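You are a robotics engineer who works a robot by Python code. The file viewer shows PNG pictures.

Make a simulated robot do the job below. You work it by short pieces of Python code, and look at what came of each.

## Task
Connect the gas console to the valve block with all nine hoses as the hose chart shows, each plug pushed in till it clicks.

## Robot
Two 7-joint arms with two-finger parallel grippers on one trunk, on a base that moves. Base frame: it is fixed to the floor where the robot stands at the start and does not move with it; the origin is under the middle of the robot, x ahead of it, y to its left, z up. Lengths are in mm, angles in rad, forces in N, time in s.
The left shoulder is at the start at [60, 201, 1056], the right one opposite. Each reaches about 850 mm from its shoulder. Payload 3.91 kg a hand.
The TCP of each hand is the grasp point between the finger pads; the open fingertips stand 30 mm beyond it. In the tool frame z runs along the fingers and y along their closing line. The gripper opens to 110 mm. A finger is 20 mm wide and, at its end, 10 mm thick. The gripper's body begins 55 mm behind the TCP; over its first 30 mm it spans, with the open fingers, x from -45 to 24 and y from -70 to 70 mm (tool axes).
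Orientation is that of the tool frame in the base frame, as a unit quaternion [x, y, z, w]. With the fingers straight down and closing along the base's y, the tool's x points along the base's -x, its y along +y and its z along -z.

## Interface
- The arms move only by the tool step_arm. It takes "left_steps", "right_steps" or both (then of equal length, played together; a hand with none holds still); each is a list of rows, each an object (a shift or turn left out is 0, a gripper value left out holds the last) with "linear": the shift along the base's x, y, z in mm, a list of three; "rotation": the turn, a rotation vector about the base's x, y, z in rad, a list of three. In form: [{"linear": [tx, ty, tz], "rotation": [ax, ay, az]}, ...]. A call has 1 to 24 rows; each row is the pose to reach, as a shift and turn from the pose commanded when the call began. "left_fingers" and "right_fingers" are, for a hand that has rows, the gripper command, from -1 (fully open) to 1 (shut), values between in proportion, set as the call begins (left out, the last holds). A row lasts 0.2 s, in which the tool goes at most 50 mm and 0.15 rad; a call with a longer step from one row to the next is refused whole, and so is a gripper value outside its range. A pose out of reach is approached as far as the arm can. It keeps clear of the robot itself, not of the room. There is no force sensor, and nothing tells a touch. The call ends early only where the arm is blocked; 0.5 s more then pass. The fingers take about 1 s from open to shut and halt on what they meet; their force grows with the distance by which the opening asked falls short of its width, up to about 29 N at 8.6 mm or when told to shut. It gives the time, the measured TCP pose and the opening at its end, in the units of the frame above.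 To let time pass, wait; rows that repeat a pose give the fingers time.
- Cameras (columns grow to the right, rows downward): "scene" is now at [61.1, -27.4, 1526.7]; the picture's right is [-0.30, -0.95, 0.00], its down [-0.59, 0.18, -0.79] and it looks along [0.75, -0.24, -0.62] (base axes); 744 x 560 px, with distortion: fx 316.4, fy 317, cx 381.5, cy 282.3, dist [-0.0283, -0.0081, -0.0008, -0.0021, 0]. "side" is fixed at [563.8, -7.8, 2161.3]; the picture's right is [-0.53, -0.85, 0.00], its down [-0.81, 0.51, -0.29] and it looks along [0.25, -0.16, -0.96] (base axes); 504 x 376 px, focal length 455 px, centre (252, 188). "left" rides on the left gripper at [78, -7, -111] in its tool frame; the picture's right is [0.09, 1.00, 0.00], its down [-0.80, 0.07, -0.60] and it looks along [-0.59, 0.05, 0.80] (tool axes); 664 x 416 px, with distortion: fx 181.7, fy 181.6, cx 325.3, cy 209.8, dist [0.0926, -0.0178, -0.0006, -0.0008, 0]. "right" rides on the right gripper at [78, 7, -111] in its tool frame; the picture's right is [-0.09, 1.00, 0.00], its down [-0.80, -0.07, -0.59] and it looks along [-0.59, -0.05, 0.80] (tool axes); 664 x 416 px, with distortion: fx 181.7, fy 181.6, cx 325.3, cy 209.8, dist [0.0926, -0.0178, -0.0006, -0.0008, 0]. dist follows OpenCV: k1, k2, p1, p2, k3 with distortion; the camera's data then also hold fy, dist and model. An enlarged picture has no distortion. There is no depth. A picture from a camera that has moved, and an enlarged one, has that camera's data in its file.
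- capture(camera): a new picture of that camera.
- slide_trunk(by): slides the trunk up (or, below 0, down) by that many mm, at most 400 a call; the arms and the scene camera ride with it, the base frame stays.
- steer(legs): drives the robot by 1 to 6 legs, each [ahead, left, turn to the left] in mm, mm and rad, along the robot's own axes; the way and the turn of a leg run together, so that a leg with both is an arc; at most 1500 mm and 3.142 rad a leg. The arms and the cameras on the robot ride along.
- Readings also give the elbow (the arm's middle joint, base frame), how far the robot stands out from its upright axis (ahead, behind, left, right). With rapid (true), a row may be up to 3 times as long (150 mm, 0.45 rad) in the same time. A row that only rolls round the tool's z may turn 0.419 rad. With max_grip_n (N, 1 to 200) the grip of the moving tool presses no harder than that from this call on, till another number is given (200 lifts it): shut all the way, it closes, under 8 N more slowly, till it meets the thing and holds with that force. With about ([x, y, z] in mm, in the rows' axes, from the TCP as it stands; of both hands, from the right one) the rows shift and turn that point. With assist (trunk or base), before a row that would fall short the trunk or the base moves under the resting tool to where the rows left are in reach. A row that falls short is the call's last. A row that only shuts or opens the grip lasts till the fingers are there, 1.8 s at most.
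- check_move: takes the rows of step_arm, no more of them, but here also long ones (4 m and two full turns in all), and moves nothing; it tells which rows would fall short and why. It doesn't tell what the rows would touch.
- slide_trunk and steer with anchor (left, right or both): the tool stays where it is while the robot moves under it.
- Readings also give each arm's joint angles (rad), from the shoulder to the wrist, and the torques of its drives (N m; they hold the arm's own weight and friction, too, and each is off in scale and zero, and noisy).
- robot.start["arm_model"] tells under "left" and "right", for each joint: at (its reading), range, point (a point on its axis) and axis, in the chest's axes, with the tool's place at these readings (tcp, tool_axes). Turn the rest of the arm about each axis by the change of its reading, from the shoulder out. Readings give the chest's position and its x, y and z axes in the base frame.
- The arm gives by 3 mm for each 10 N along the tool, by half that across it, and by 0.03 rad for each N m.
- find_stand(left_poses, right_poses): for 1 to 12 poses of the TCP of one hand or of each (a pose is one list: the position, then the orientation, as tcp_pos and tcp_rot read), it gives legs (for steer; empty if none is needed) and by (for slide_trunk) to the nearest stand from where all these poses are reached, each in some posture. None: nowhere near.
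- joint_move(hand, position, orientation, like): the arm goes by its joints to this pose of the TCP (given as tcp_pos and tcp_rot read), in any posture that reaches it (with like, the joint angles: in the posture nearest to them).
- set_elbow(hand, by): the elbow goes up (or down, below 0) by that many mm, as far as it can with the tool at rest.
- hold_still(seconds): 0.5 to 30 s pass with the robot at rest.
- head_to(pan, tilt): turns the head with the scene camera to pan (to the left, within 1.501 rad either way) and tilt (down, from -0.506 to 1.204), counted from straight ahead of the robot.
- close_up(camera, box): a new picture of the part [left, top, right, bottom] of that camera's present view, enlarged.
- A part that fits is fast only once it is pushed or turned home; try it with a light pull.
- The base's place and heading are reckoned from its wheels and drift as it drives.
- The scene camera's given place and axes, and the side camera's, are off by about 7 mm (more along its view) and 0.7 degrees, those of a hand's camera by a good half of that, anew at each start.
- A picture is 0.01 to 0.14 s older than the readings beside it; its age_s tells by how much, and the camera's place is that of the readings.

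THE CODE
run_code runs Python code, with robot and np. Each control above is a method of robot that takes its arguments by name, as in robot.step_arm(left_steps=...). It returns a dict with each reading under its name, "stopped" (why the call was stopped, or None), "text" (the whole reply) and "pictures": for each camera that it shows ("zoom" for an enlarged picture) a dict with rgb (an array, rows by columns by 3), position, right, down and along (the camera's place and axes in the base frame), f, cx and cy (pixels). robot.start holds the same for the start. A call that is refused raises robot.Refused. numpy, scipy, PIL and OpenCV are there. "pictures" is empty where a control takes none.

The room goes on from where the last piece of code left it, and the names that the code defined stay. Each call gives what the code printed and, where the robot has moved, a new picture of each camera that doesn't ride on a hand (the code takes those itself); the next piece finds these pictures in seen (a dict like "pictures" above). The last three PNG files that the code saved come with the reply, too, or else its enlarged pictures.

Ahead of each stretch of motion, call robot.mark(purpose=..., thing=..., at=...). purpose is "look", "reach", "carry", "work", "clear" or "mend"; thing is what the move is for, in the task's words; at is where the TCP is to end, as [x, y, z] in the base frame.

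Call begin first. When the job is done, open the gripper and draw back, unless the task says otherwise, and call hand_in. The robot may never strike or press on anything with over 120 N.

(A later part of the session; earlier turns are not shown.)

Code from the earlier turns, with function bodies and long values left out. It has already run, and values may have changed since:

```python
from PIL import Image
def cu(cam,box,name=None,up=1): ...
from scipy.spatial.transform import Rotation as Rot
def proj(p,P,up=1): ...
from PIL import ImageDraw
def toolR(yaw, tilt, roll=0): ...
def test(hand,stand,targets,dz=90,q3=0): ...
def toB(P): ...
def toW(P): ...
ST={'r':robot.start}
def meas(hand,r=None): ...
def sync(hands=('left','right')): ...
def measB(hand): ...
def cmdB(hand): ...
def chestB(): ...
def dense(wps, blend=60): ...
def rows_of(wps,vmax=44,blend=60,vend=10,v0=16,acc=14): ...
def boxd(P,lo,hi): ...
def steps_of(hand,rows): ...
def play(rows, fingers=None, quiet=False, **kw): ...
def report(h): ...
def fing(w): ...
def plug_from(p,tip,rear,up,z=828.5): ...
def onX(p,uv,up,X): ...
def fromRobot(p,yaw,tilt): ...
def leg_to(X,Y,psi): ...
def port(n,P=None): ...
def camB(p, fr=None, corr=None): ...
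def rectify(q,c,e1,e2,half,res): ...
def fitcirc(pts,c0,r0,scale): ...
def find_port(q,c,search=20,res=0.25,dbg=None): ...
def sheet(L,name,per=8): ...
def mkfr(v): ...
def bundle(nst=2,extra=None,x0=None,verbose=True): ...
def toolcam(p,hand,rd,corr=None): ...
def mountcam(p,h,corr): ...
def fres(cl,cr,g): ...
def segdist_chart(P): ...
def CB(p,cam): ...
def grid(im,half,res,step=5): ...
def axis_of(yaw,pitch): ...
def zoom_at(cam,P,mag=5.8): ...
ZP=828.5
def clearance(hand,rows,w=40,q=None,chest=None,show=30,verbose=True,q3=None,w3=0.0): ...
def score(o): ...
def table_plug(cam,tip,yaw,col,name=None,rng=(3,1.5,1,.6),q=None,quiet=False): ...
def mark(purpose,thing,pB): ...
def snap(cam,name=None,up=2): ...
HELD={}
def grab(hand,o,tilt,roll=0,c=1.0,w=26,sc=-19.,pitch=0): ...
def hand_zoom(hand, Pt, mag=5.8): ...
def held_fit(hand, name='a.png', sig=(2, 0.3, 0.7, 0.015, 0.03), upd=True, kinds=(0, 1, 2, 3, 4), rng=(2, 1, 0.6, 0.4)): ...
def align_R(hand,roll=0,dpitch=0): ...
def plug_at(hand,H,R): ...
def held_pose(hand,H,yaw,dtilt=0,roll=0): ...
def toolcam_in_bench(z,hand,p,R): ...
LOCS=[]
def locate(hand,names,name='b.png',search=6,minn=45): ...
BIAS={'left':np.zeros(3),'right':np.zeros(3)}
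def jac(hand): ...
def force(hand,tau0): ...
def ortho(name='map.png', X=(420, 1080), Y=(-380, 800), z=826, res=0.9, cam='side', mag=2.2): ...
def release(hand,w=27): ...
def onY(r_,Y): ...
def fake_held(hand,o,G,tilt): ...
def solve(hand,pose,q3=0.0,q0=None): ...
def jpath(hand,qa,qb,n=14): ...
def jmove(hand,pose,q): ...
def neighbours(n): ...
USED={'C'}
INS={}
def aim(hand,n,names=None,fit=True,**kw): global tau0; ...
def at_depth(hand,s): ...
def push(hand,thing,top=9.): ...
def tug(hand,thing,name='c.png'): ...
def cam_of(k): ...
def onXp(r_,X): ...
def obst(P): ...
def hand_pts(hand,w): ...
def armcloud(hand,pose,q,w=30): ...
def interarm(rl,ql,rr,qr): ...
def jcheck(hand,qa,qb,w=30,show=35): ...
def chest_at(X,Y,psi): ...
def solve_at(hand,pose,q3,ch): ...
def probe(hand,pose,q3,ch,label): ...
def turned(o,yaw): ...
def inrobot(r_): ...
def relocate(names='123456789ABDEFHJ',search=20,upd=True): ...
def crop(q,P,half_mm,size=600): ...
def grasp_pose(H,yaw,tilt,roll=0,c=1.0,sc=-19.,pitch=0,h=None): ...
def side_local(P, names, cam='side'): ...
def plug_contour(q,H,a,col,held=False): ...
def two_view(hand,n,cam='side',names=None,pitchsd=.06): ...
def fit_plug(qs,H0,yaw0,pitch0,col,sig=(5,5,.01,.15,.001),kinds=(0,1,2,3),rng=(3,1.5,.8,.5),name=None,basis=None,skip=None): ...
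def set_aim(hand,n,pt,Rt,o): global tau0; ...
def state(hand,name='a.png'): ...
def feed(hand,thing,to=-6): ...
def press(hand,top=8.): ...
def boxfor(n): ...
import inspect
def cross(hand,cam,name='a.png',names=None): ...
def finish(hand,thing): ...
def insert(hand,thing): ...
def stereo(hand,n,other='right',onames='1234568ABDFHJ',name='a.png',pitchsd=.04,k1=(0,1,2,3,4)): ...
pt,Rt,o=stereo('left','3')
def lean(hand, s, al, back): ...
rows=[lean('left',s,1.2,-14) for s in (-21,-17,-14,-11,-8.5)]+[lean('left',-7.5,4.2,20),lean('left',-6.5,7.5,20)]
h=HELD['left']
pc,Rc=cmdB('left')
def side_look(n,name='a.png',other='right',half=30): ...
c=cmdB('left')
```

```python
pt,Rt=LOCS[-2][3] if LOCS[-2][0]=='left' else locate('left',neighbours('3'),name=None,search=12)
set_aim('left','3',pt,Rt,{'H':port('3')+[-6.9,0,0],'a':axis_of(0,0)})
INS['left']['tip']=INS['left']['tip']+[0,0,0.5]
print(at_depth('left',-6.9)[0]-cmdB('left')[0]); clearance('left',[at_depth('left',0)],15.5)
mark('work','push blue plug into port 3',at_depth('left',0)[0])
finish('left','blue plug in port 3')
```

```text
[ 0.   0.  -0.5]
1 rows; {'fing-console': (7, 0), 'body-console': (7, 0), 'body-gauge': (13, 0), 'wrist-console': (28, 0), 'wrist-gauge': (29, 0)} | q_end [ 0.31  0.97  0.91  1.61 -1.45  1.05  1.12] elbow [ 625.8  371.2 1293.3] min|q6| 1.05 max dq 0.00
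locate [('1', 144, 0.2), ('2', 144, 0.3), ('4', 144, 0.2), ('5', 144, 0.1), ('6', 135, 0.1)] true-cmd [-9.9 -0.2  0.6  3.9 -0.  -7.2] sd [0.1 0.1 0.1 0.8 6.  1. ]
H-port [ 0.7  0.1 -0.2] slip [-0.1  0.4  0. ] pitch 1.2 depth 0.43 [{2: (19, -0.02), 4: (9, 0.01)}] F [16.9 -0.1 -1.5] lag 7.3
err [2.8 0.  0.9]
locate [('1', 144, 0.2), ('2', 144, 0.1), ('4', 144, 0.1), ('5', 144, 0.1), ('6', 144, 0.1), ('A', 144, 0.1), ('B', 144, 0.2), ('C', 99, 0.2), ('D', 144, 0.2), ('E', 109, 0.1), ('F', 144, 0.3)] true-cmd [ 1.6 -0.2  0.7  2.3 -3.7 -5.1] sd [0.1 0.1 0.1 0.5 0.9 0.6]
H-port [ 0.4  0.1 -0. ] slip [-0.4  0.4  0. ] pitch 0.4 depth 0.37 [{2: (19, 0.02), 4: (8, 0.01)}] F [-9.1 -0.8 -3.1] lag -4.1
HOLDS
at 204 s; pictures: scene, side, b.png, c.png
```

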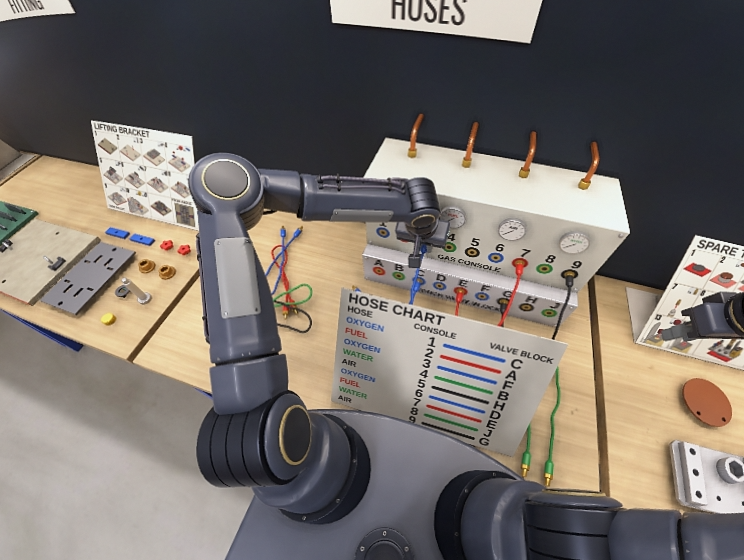

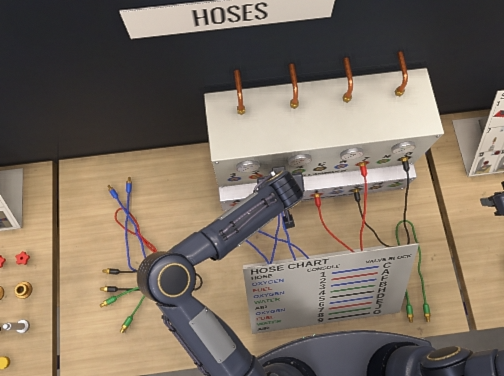

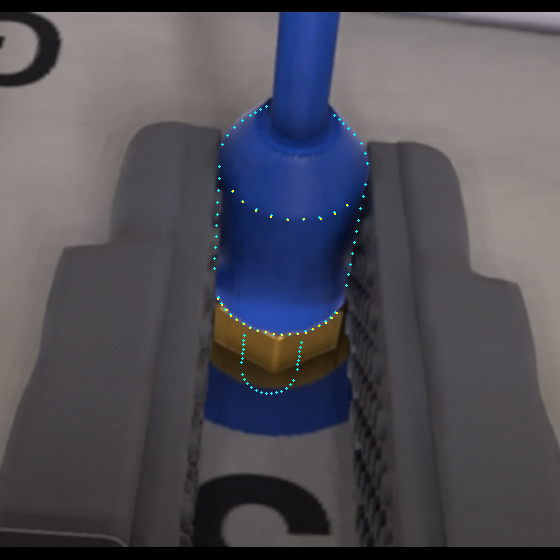

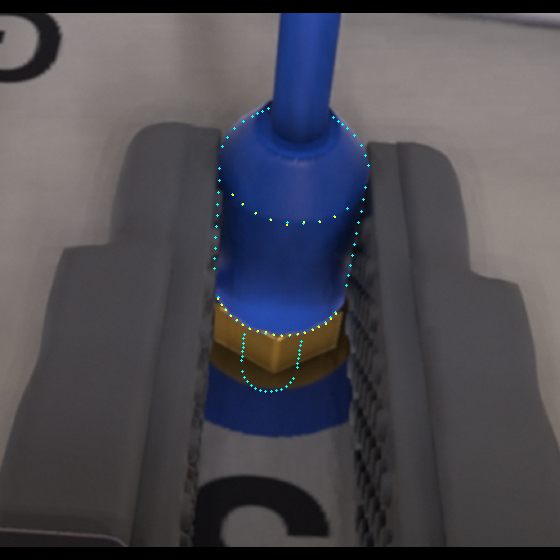

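```python
snap('left','b.png',1.5); snap('right','c.png',2)
full=CB(robot.capture(camera='left')['pictures']['left'],'left')
oT=table_plug('right',(808,232),62,'blue',name='a.png')
```

```text
right blue tip [806.8 233.9 828.5] yaw 71.0 [{0: (1, -0.47), 1: (3, -0.01), 2: (17, 0.0)}]
at 204 s; pictures: b.png, c.png, a.png
```

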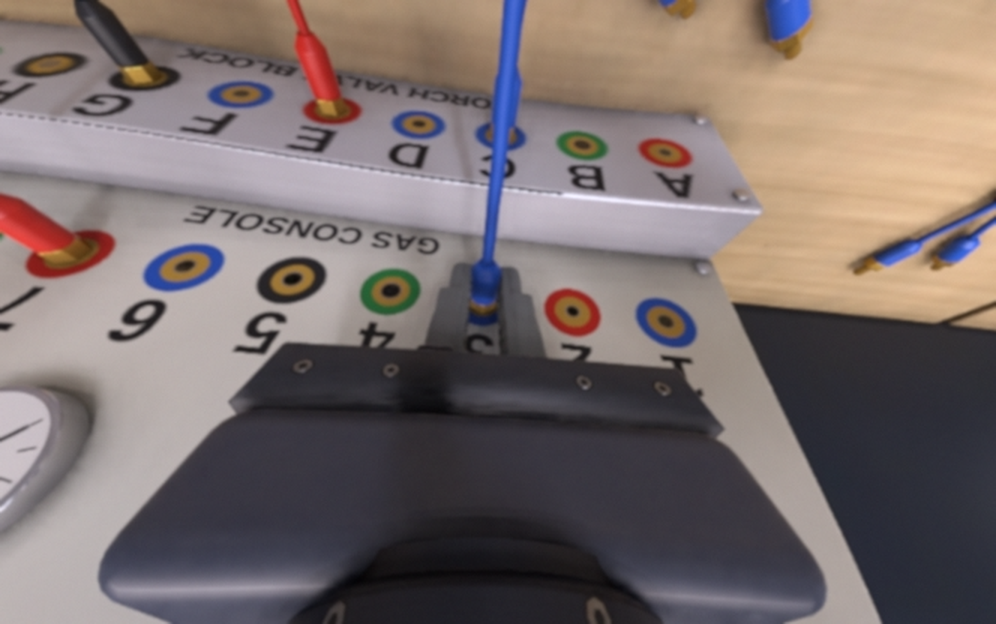

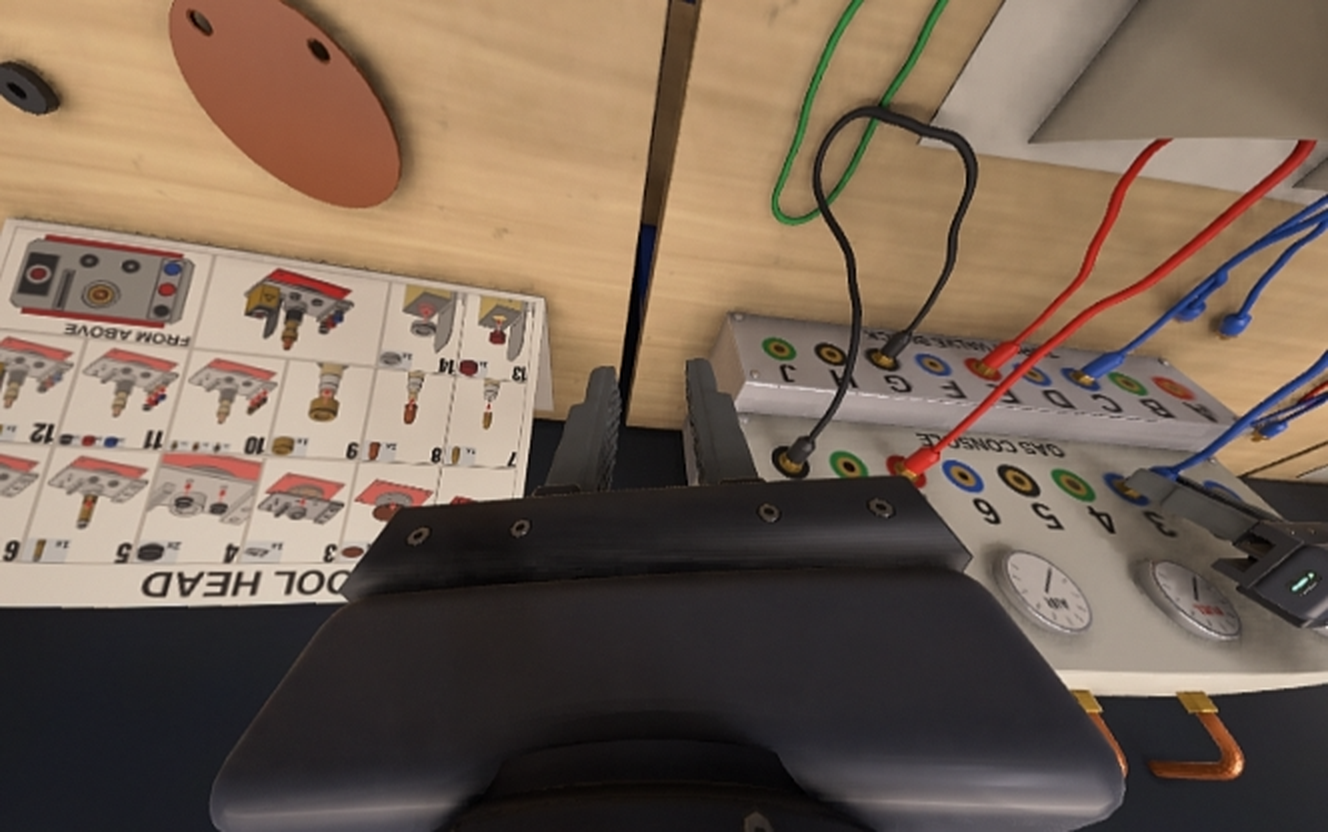

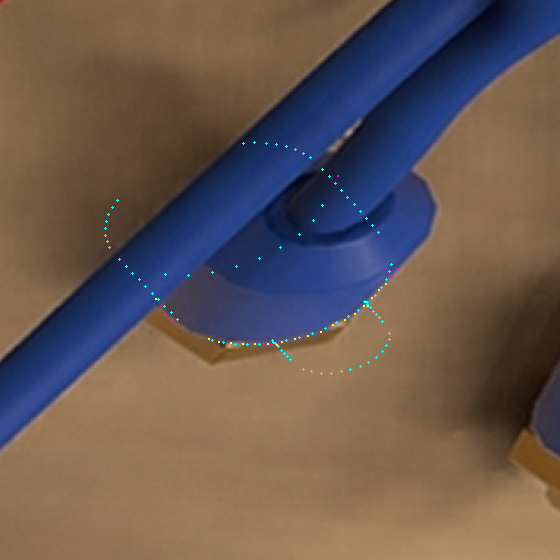

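```python
Ht=np.array([807,233,ZP])-14*axis_of(np.radians(63),0)
G=grasp_pose(Ht,56,18,0,sc=-20); preG=(G[0]+[2,6,46],G[1])
c=cmdB('left'); c=(c[0]+[2.5,0,0],c[1])
path=[c,(c[0]-36*c[1][:,2]+[-8,0,0],c[1]),(np.array([822,205,1040.]),toolR(12,10)),(np.array([800,215,965.]),toolR(40,14)),preG]
rows=rows_of(path,blend=35,vmax=38); qs=clearance('left',rows,27); clearance('left',[G],27,q=qs[-1])
```

```text
13 rows; {'fing-console': (16, 0), 'fing-3': (4, 0), 'body-console': (16, 0), 'body-gauge': (14, 0)} | q_end [ 0.35  1.03  0.66  1.82 -1.56  1.14  2.22] elbow [ 633.7  378.5 1271.8] min|q6| 1.07 max dq 0.17
1 rows; {'fing-table': (1, 0), 'body-valve': (23, 0), 'body-C': (21, 0), 'fore-chart': (18, 0)} | q_end [ 0.34  1.14  0.59  1.79 -1.67  1.1   2.3 ] elbow [ 650.9  370.1 1239.9] min|q6| 1.10 max dq 0.00
at 204 s; pictures: none, as the robot has not moved
```

```python
mark('clear','blue plug in port 3',path[1][0]); release('left',27)
mark('reach','blue hose second plug',G[0])
play({'left':rows},fingers={'left':fing(29)})
def free_plug(cams,H,yaw,pitch,col,name='a.png',sig=(4,4,3,.15,.15),kinds=(0,1,2,3,4)):
    qs_=[zoom_at(cm,H-8*axis_of(np.radians(yaw),0)) for cm in cams]; a=axis_of(np.radians(yaw),0); b=np.cross([0,0,1],a); best=None
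    for d in [(0,0),(0,2.5),(0,-2.5),(3,0),(-3,0),(3,5),(3,-5),(-3,5),(-3,-5),(6,0),(-6,0)]:
        o=fit_plug(qs_,H+d[0]*a+d[1]*b,np.radians(yaw),np.radians(pitch),col,sig=sig,kinds=kinds)
        if best is None or score(o)>score(best): best=o
    o=fit_plug(qs_,best['H'],np.radians(best['yaw']),np.radians(best['pitch']),col,sig=sig,kinds=kinds,rng=(1,.6),name=name); o['tip']=o['H']+14*o['a']; o['col']=col
    print(cams,'H',o['H'],'tip',o['tip'],'yaw %.1f pitch %.1f'%(o['yaw'],o['pitch']),o['info']); return o
oH=free_plug(['left'],Ht,63,-8,'blue',sig=(4,4,.5,.15,.15)); snap('left','b.png',1.5)
```

```text
left t 207.7 tcpB [785.6 204.4 899. ] err [-1.4  1.   0.1] roterr(mrad) [-0.8  6.1 -3.9] w 29.4 q [ 0.34  1.03  0.64  1.81 -1.55  1.12  2.21] elbowB [ 632.8  376.8 1275.9] chest z 1144.5
['left'] H [801.3 207.  829.5] tip [807.9 218.2 824.3] yaw 59.1 pitch -21.6 [{0: (20, -0.02), 1: (2, -0.15), 2: (19, -0.01), 3: (13, 0.0), 4: (5, -0.08)}]
at 208 s; pictures: scene, side, a.png, b.png
```

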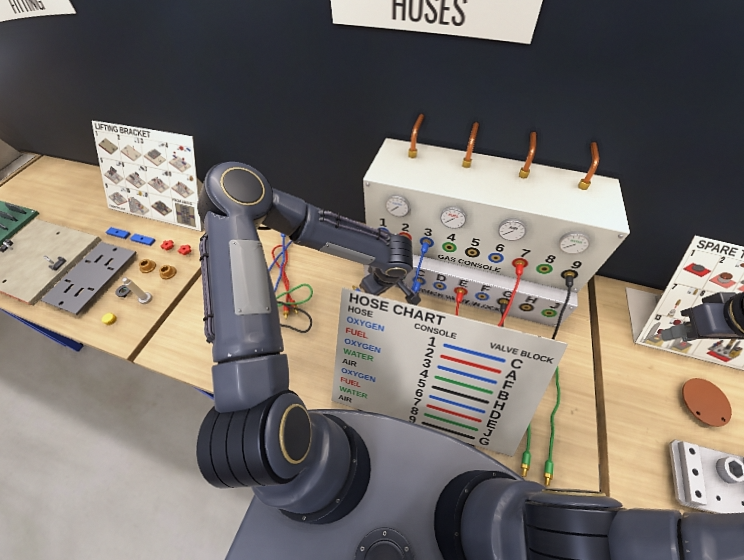

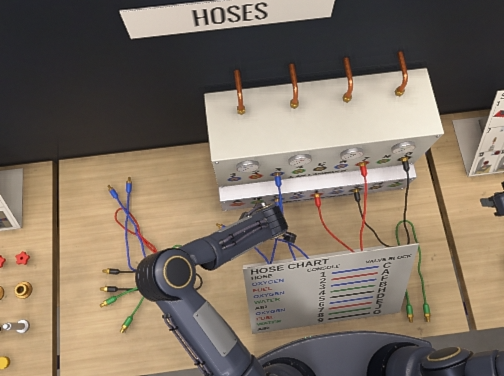

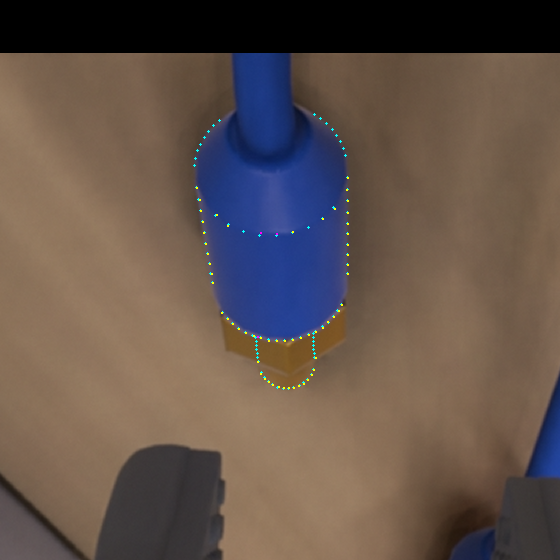

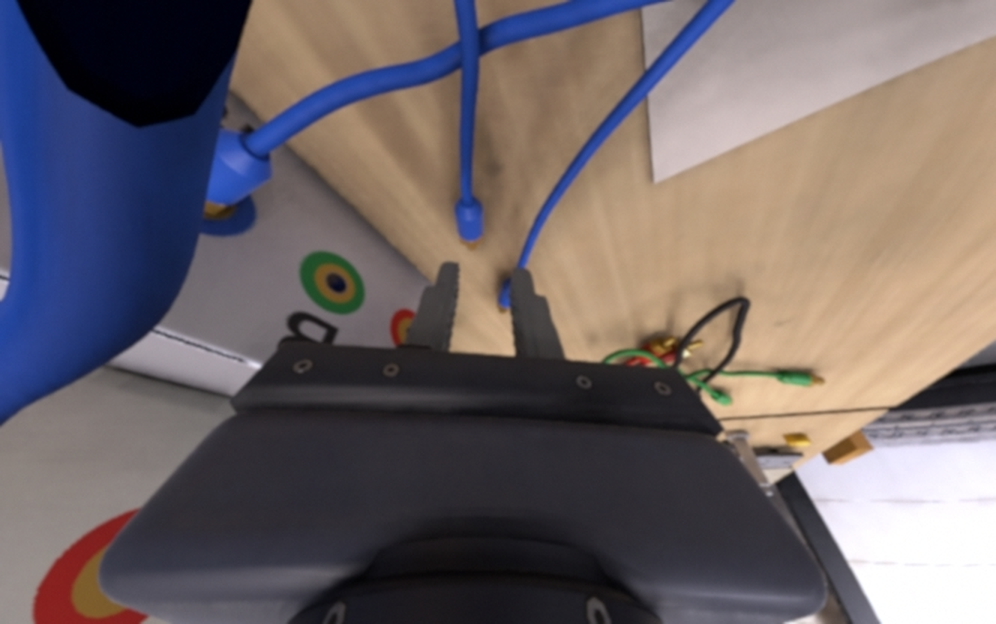

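```python
def turned3(o,yaw):
    o2=dict(o); g=o['H']-19*o['a']; a=axis_of(np.radians(yaw),np.radians(o['pitch'])); o2.update(H=g+19*a,a=a,yaw=yaw); return o2
for tilt,roll,yaw in ((19,0,59),(19,-6,54),(21,-8,54),(21,0,52)):
    o=turned3(oH,yaw); G=grasp_pose(o['H'],yaw,tilt,roll,sc=-20,pitch=oH['pitch'],h=8.5)
    print(tilt,roll,yaw,G[0]); qs=clearance('left',rows_of([cmdB('left'),G],vmax=25),27)
    fake_held('left',o,G,tilt); P=plug_at('left',port('F')-[24,0,0],align_R('left',0)); P2=(P[0]+[24,0,0],P[1])
    path=[G,(G[0]+[5,10,50],G[1]),held_pose('left',[838,205,990],25,-8),held_pose('left',[848,150,1035],5,-9),held_pose('left',[848,20,1035],-5,-9),held_pose('left',[842,-45,960],-5,-6),P,P2]
    clearance('left',rows_of(path,blend=40),16,q=qs[-1])
```

```text
19 0 59 [792.3 192.  861.3]
6 rows; {'fing-table': (11, 5), 'body-valve': (3, 5)} | q_end [ 0.51  1.16  0.75  1.63 -1.3   1.04  1.91] elbow [ 629.8  414.6 1218.9] min|q6| 1.04 max dq 0.06
18 rows; {'fing-valve': (9, 17), 'fing-table': (26, 0), 'fing-E': (28, 15), 'body-gauge': (29, 10), 'body-valve': (2, 0)} | q_end [-0.1   1.39  0.77  1.38 -1.62  1.12  1.45] elbow [ 690.1  215.3 1213.5] min|q6| 1.07 max dq 0.13
19 -6 54 [790.3 193.4 861.2]
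6 rows; {'fing-table': (9, 5), 'body-valve': (10, 5)} | q_end [ 0.56  1.14  0.76  1.71 -1.37  0.94  1.9 ] elbow [ 618.3  428.7 1222.3] min|q6| 0.94 max dq 0.07
18 rows; {'fing-valve': (9, 17), 'fing-table': (24, 0), 'fing-E': (28, 15), 'body-gauge': (29, 10), 'body-valve': (9, 0)} | q_end [-0.1   1.39  0.77  1.38 -1.62  1.12  1.45] elbow [ 689.8  214.7 1214.8] min|q6| 0.96 max dq 0.13
21 -8 54 [789.2 193.2 861.4]
6 rows; {'fing-table': (8, 5), 'body-valve': (14, 5)} | q_end [ 0.56  1.12  0.74  1.75 -1.43  0.89  1.98] elbow [ 617.   428.  1228.7] min|q6| 0.89 max dq 0.05
18 rows; {'fing-valve': (9, 17), 'fing-table': (24, 0), 'fing-E': (28, 15), 'body-valve': (13, 0), 'cam-chart': (26, 13)} | q_end [-0.11  1.38  0.75  1.41 -1.66  1.11  1.5 ] elbow [ 689.1  214.1 1217.8] min|q6| 0.91 max dq 0.14
21 0 52 [791.8 191.3 861.6]
6 rows; {'fing-table': (11, 5), 'body-valve': (6, 5)} | q_end [ 0.49  1.16  0.74  1.65 -1.34  1.05  1.83] elbow [ 631.9  410.3 1222.1] min|q6| 1.05 max dq 0.08
17 rows; {'fing-valve': (9, 16), 'fing-table': (27, 0), 'fing-E': (28, 14), 'body-valve': (5, 0), 'cam-chart': (26, 12)} | q_end [-0.11  1.38  0.75  1.41 -1.66  1.11  1.5 ] elbow [ 689.2  214.3 1217.3] min|q6| 1.07 max dq 0.14
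at 208 s; pictures: none, as the robot has not moved
```

```python
def grab_at(hand,o,G,tilt,w=27):
    rows=rows_of([cmdB(hand),G],vmax=25,vend=5,v0=16,acc=9)
    r=play({hand:rows},fingers={hand:fing(w)},quiet=True)
    if r['stopped']: return False
    print('down err',measB(hand)[0]-G[0]); play({hand:[G]},fingers={hand:1})
    fake_held(hand,o,G,tilt); h=HELD[hand]; h['H0']=h['H'].copy(); h['a0']=h['a'].copy()
    return 14.6<ST['r'][hand+'_grip_width']<17.5
o=turned3(oH,54); G=grasp_pose(o['H'],54,21,-8,sc=-20,pitch=oH['pitch'],h=8.5)
if grab_at('left',o,G,21):
    held_fit('left','a.png',sig=(2,.3,.7,.015,.05))
    path=[G,(G[0]+[3,14,45],toolR(35,3,-6)),held_pose('left',[835,210,970],10,-9)]
    rows=rows_of(path,blend=30,vmax=36); clearance('left',rows,16)
    mark('carry','blue hose to port F',port('F')-[52,0,-25]); play({'left':rows})
    snap('left','b.png',1.5); snap('right','c.png',2)
```

```text
down err [-0.   1.3  0. ]
left t 210.3 tcpB [788.4 194.9 862.3] err [-0.8  1.7  0.9] roterr(mrad) [ 3.   6.4 -3.7] w 15.9 q [ 0.56  1.11  0.74  1.75 -1.42  0.9   1.98] elbowB [ 615.5  429.2 1231.4] chest z 1144.2
held: dH [ 0.2  0.1 -0.9] dtip [ 0.2  0.2 -0.9] yaw 0.3 pitch 0.3 [{0: (5, 0.25), 1: (5, -0.04), 2: (19, -0.01), 3: (13, -0.01), 4: (7, -0.02)}]
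10 rows; {'fing-table': (15, 0), 'body-valve': (14, 0), 'cam-chart': (26, 7)} | q_end [ 0.54  0.87  0.94  1.76 -1.32  1.13  1.13] elbow [ 581.5  424.8 1303.9] min|q6| 0.90 max dq 0.12
left t 212.8 tcpB [ 810.3  206.6 1000.3] err [-0.2  0.9  2. ] roterr(mrad) [ 0.2 -0.5  0.9] w 16.0 q [ 0.53  0.86  0.93  1.77 -1.3   1.12  1.13] elbowB [ 577.9  423.7 1309.8] chest z 1144.7
at 213 s; pictures: scene, side, a.png, b.png, c.png
```

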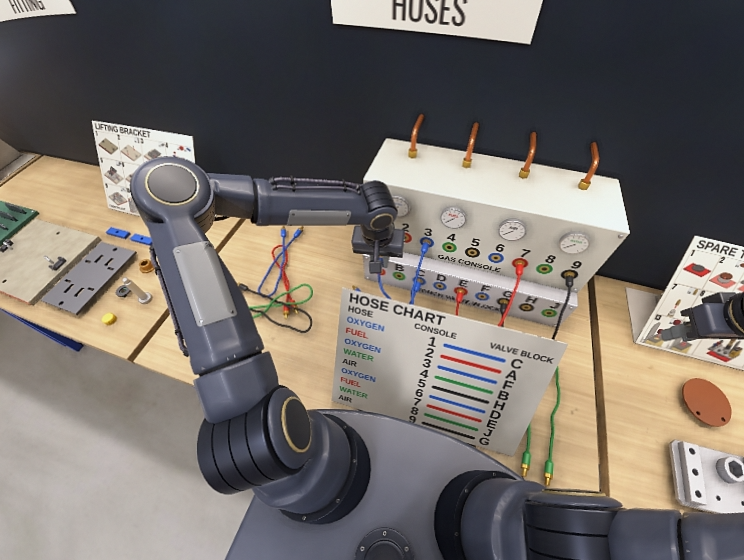

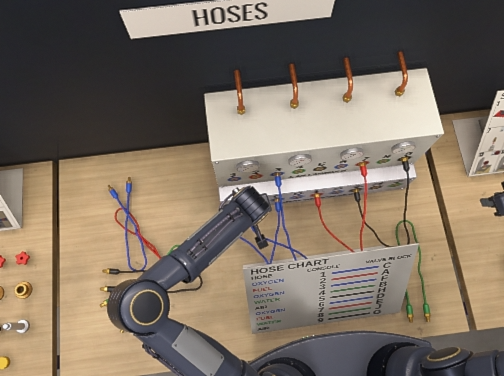

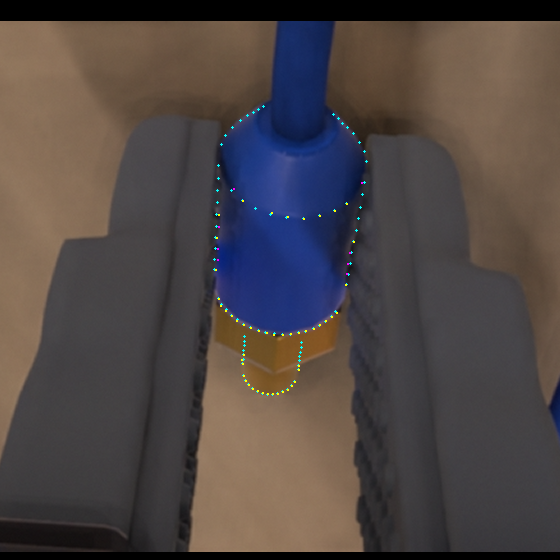

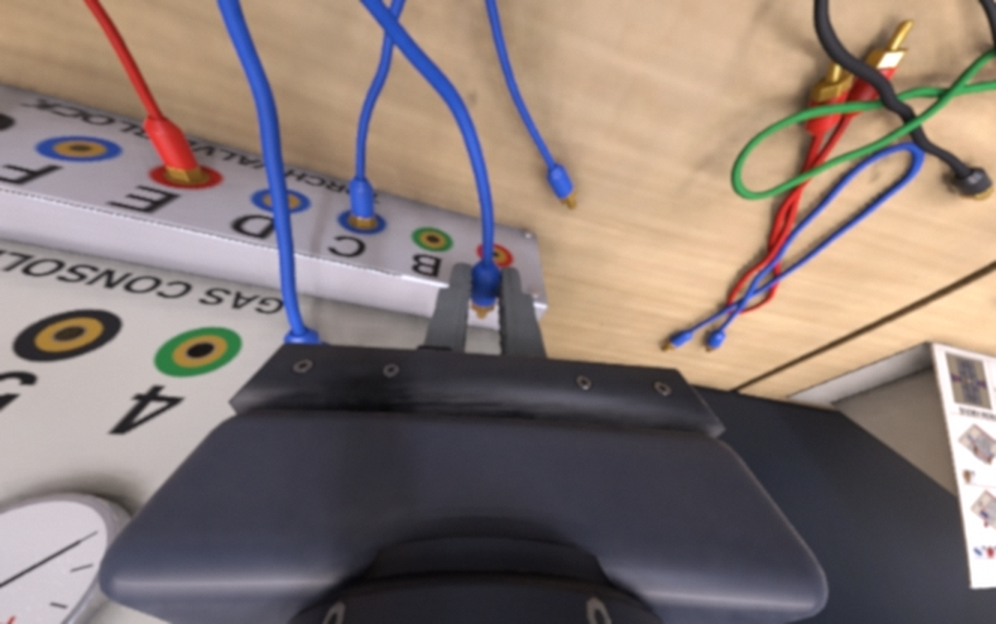

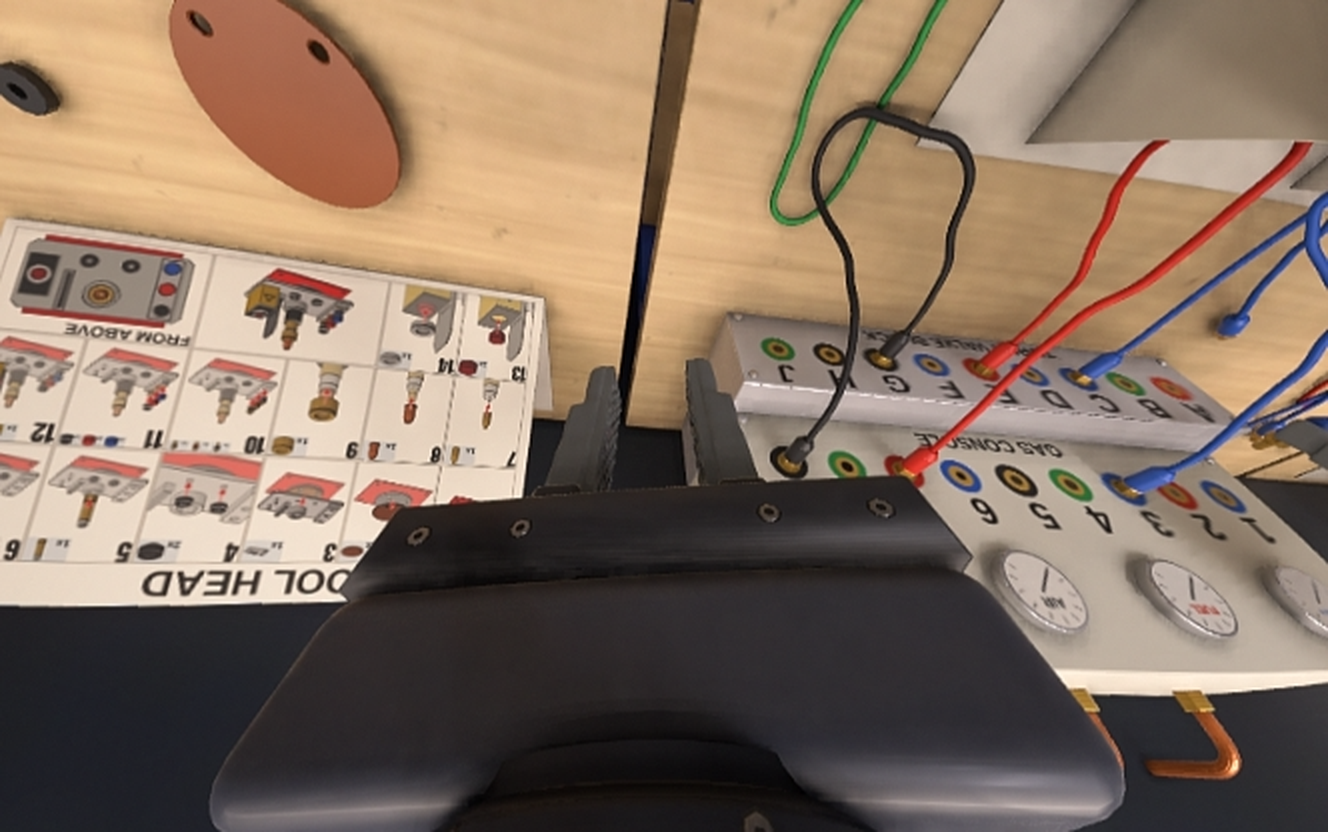

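```python
P=plug_at('left',port('F')-[24,0,0]-np.array([-1.5,.5,1.2]),align_R('left',0))
path=[cmdB('left'),held_pose('left',[846,170,1030],3,-9),held_pose('left',[846,30,1030],-3,-9),held_pose('left',[842,-35,975],-3,-7),held_pose('left',[836,-55,910],0,-2),P]
rows=rows_of(path,blend=40,vmax=36,vend=6); clearance('left',rows,16)
play({'left':rows})
held_fit('left','c.png',sig=(2,.3,.7,.015,.05))
src=inspect.getsource(stereo).replace("locate(hand,neighbours(n),name=None)","locate(hand,neighbours(n),name=None,search=10)").replace("name='b.png'","name=None"); exec(src)
BIAS['left']=np.array([-1.5,.5,1.2])
pt,Rt,o=stereo('left','F')
ortho('map.png',X=(620,950),Y=(-300,330),res=0.6,mag=4)
```

```text
13 rows; {'fing-E': (28, 10), 'cam-chart': (24, 8), 'cam-gusset': (28, 12)} | q_end [-0.13  1.35  0.72  1.49 -1.65  1.09  1.57] elbow [ 686.   212.3 1230.3] min|q6| 1.09 max dq 0.12
left t 216.0 tcpB [808.4 -64.5 903.9] err [-0.3 -0.1  1.5] roterr(mrad) [ 1.1  5.1 -7. ] w 15.9 q [-0.12  1.34  0.72  1.5  -1.65  1.09  1.56] elbowB [ 684.7  214.4 1233.6] chest z 1145.3
held: dH [-0.3 -0.  -0.4] dtip [-0.3  0.1 -0.3] yaw 0.5 pitch 0.7 [{0: (10, 0.09), 1: (4, -0.16), 2: (19, 0.01), 3: (13, -0.01), 4: (6, 0.07)}]
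locate [('B', 114, 0.1), ('D', 144, 0.2), ('F', 82, 1.0), ('H', 91, 1.4), ('J', 144, 0.5), ('E', 91, 0.2), ('G', 108, 0.9)] true-cmd [-2.   0.4  1.   2.1  0.  -7.3] sd [0.1 0.1 0.3 0.5 6.  0.7]
locate [('2', 68, 0.1), ('4', 144, 0.2), ('5', 144, 0.0), ('6', 144, 0.2), ('8', 119, 0.1), ('F', 140, 0.1), ('H', 133, 0.2), ('J', 144, 0.2)] true-cmd [-2.1 -0.2  0.1  0.2  1.1 -5.5] sd [0.7 0.3 0.7 1.3 2.3 1.4]
own ring shift px [-0.1 -0. ] 140
before [-11.   -0.4   0.4] stereo: tip [-8.4 -0.3 -1.2] yaw -0.3 pitch 0.9 [{0: (11, 0.14), 1: (2, -0.21), 2: (19, 0.0), 3: (13, 0.01), 4: (8, 0.02)}, {0: (0, 0.03), 3: (13, 0.01)}]
at 216 s; pictures: scene, side, c.png, a.png, map.png
```

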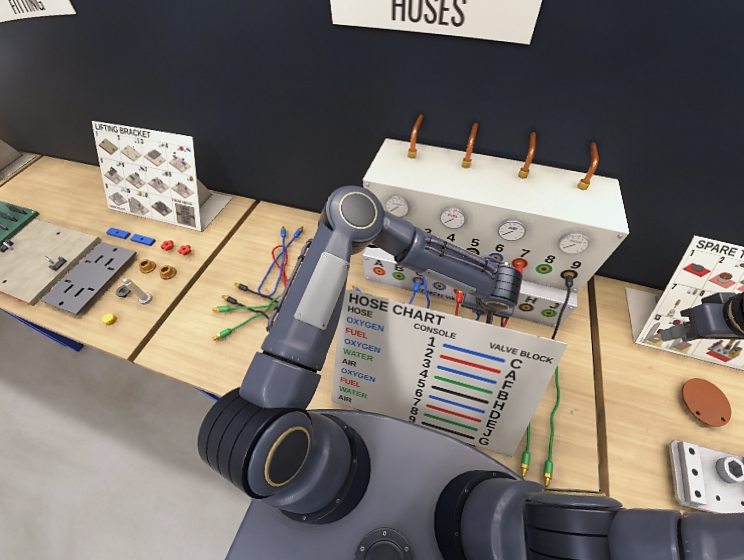

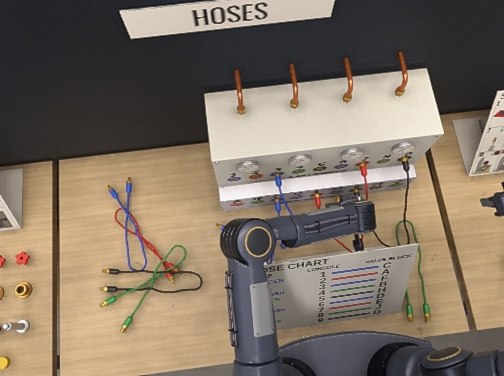

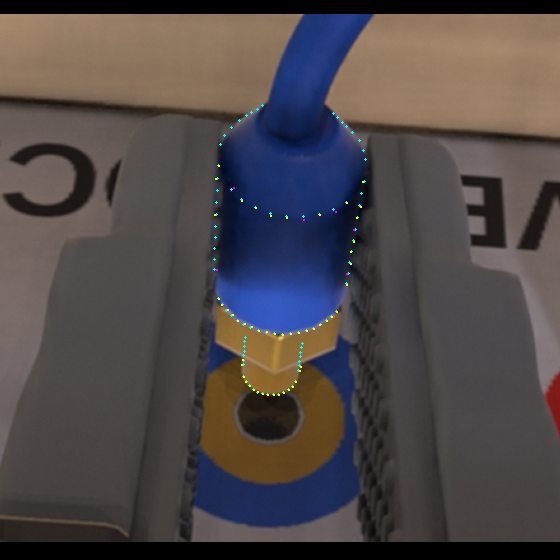

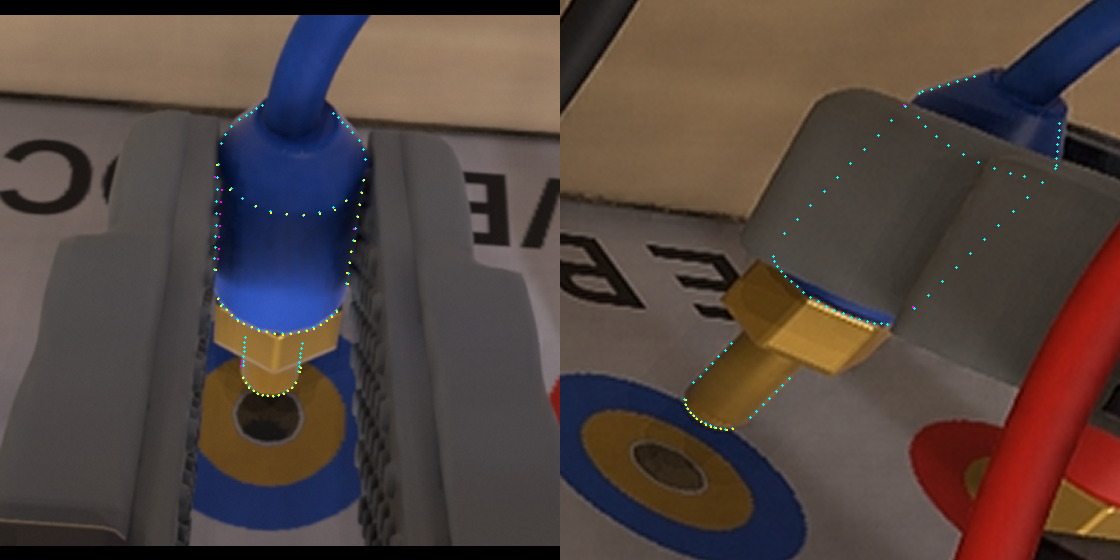

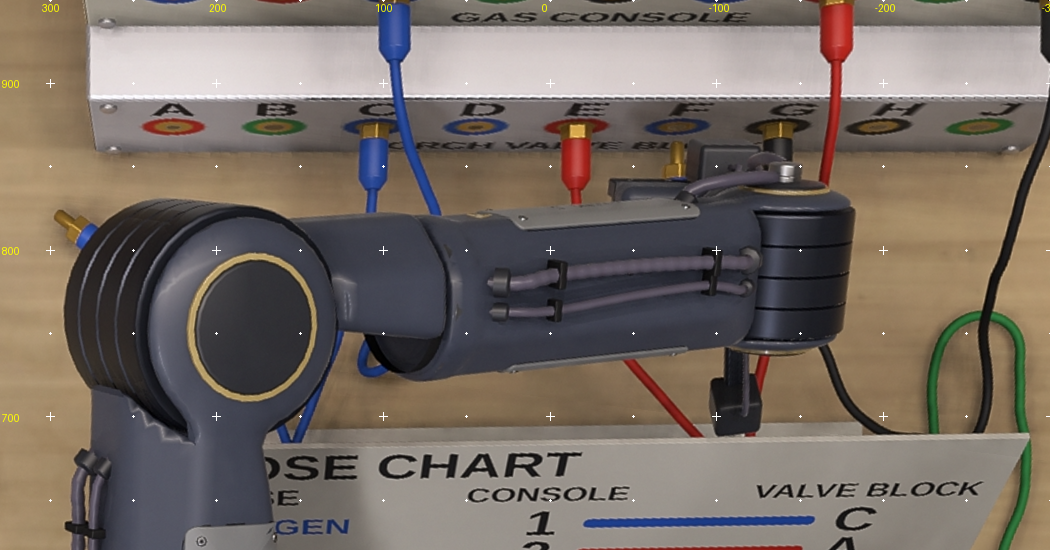

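```python
set_aim('left','F',pt,Rt,o)
qa=cross('left','side','a.png'); snap('right','c.png',2)
```

```text
side local shift px [[0.1, 0.0], [0.1, 0.0], [0.1, -0.0], [0.1, -0.0], [-0.1, -0.1]]
side [{0: (1, 0.06), 1: (14, 0.11), 2: (17, 0.17), 3: (4, 0.28), 4: (0, -1.06)}]
at 216 s; pictures: a.png, c.png
```

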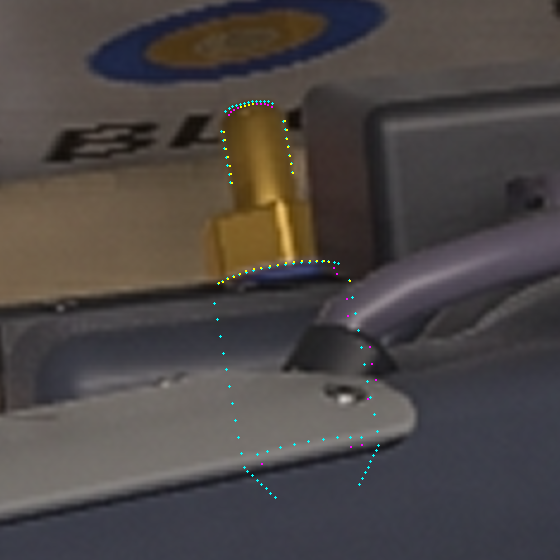

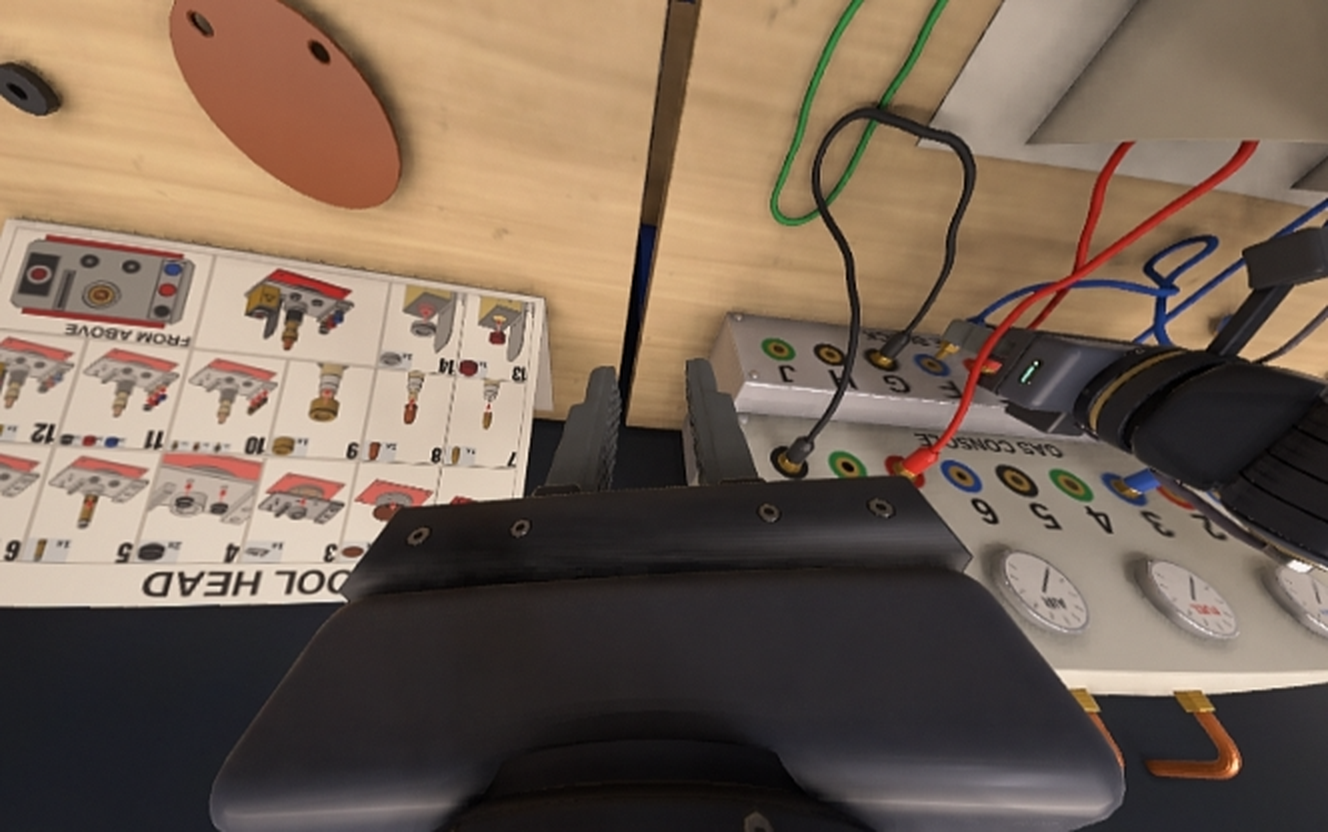

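```python
insert('left','blue plug into port F')
```

```text
locate [('B', 140, 0.1), ('D', 144, 0.2), ('H', 144, 0.5), ('J', 56, 0.2), ('E', 105, 0.2), ('G', 108, 0.5)] true-cmd [-3.6  0.4  1.1  4.  -0.  -3.4] sd [0.1 0.1 0.2 0.6 6.  0.8]
H-port [-7.7  0.1  0.1] slip [-0.1  0.1  0. ] pitch -0.4 depth -7.55 [{2: (19, -0.01), 4: (8, -0.0)}] F [ 3.2 -1.8  1.2] lag 1.6
locate [('B', 133, 0.1), ('D', 144, 0.3), ('H', 144, 0.6), ('J', 78, 0.4), ('E', 107, 0.4), ('G', 109, 0.7)] true-cmd [-9.9  0.4  1.1  5.5 -0.  -3.7] sd [0.1 0.1 0.1 0.6 6.  0.7]
H-port [-0.1 -0.   0.2] slip [-0.2 -0.1  0. ] pitch -0.5 depth 0.23 [{2: (19, -0.01), 4: (7, -0.0)}] F [15.8 -3.   3.2] lag 7.9
err [ 3.   1.2 -0.9]
locate [('B', 144, 0.2), ('D', 144, 0.2), ('H', 144, 0.3), ('J', 88, 0.2), ('E', 100, 0.1), ('G', 107, 0.3)] true-cmd [ 1.5  0.5  1.   1.   0.  -4.3] sd [0.1 0.1 0.1 0.6 6.  0.7]
H-port [0.  0.2 0.1] slip [-0.   0.1  0. ] pitch -0.1 depth 0.19 [{2: (19, -0.0), 4: (8, -0.01)}] F [-7.3  0.2  1. ] lag -3.6
HOLDS
at 220 s; pictures: scene, side, a.png, b.png, c.png
```

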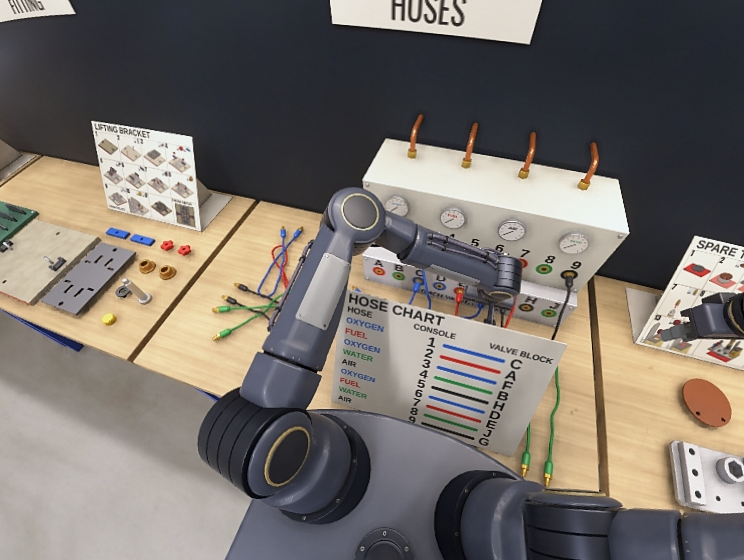

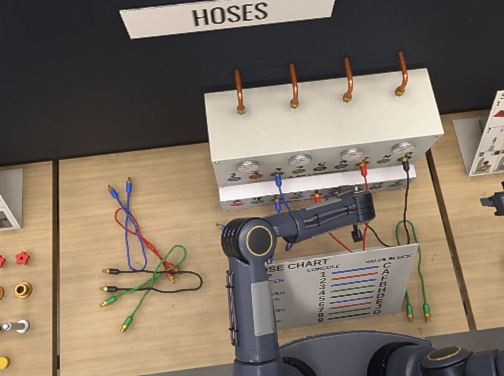

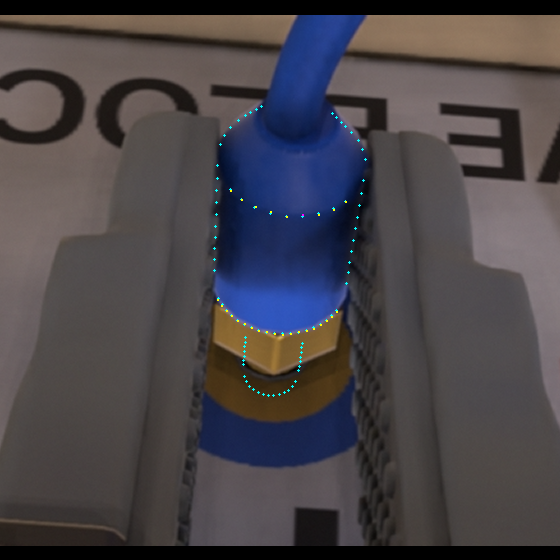

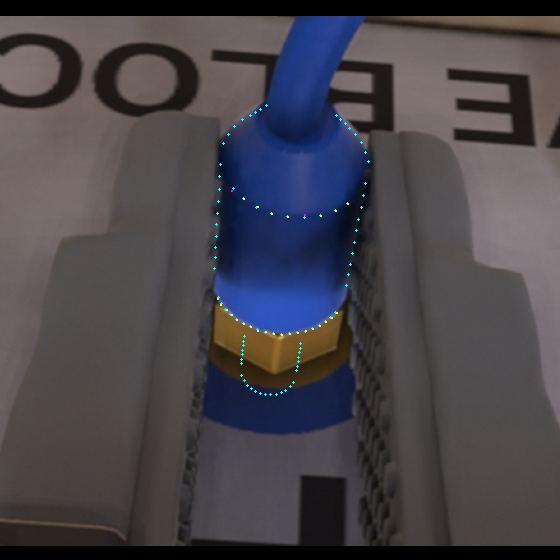

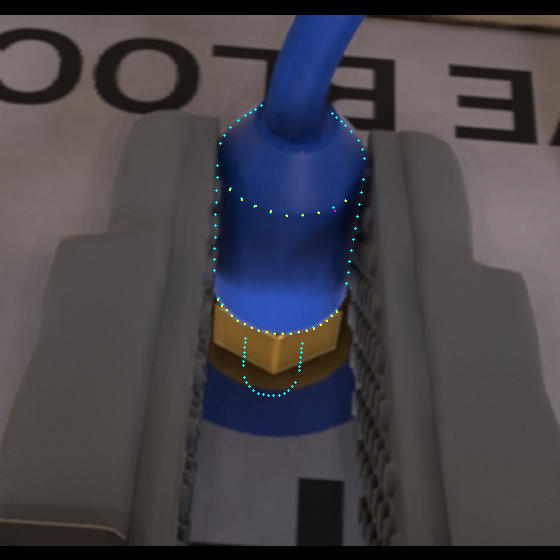

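```python
ortho('map.png',X=(450,1050),Y=(250,790),res=0.5,mag=4)
a=cu('right',[440,60,664,260],'a.png')
```

```text
at 220 s; pictures: map.png, a.png
```

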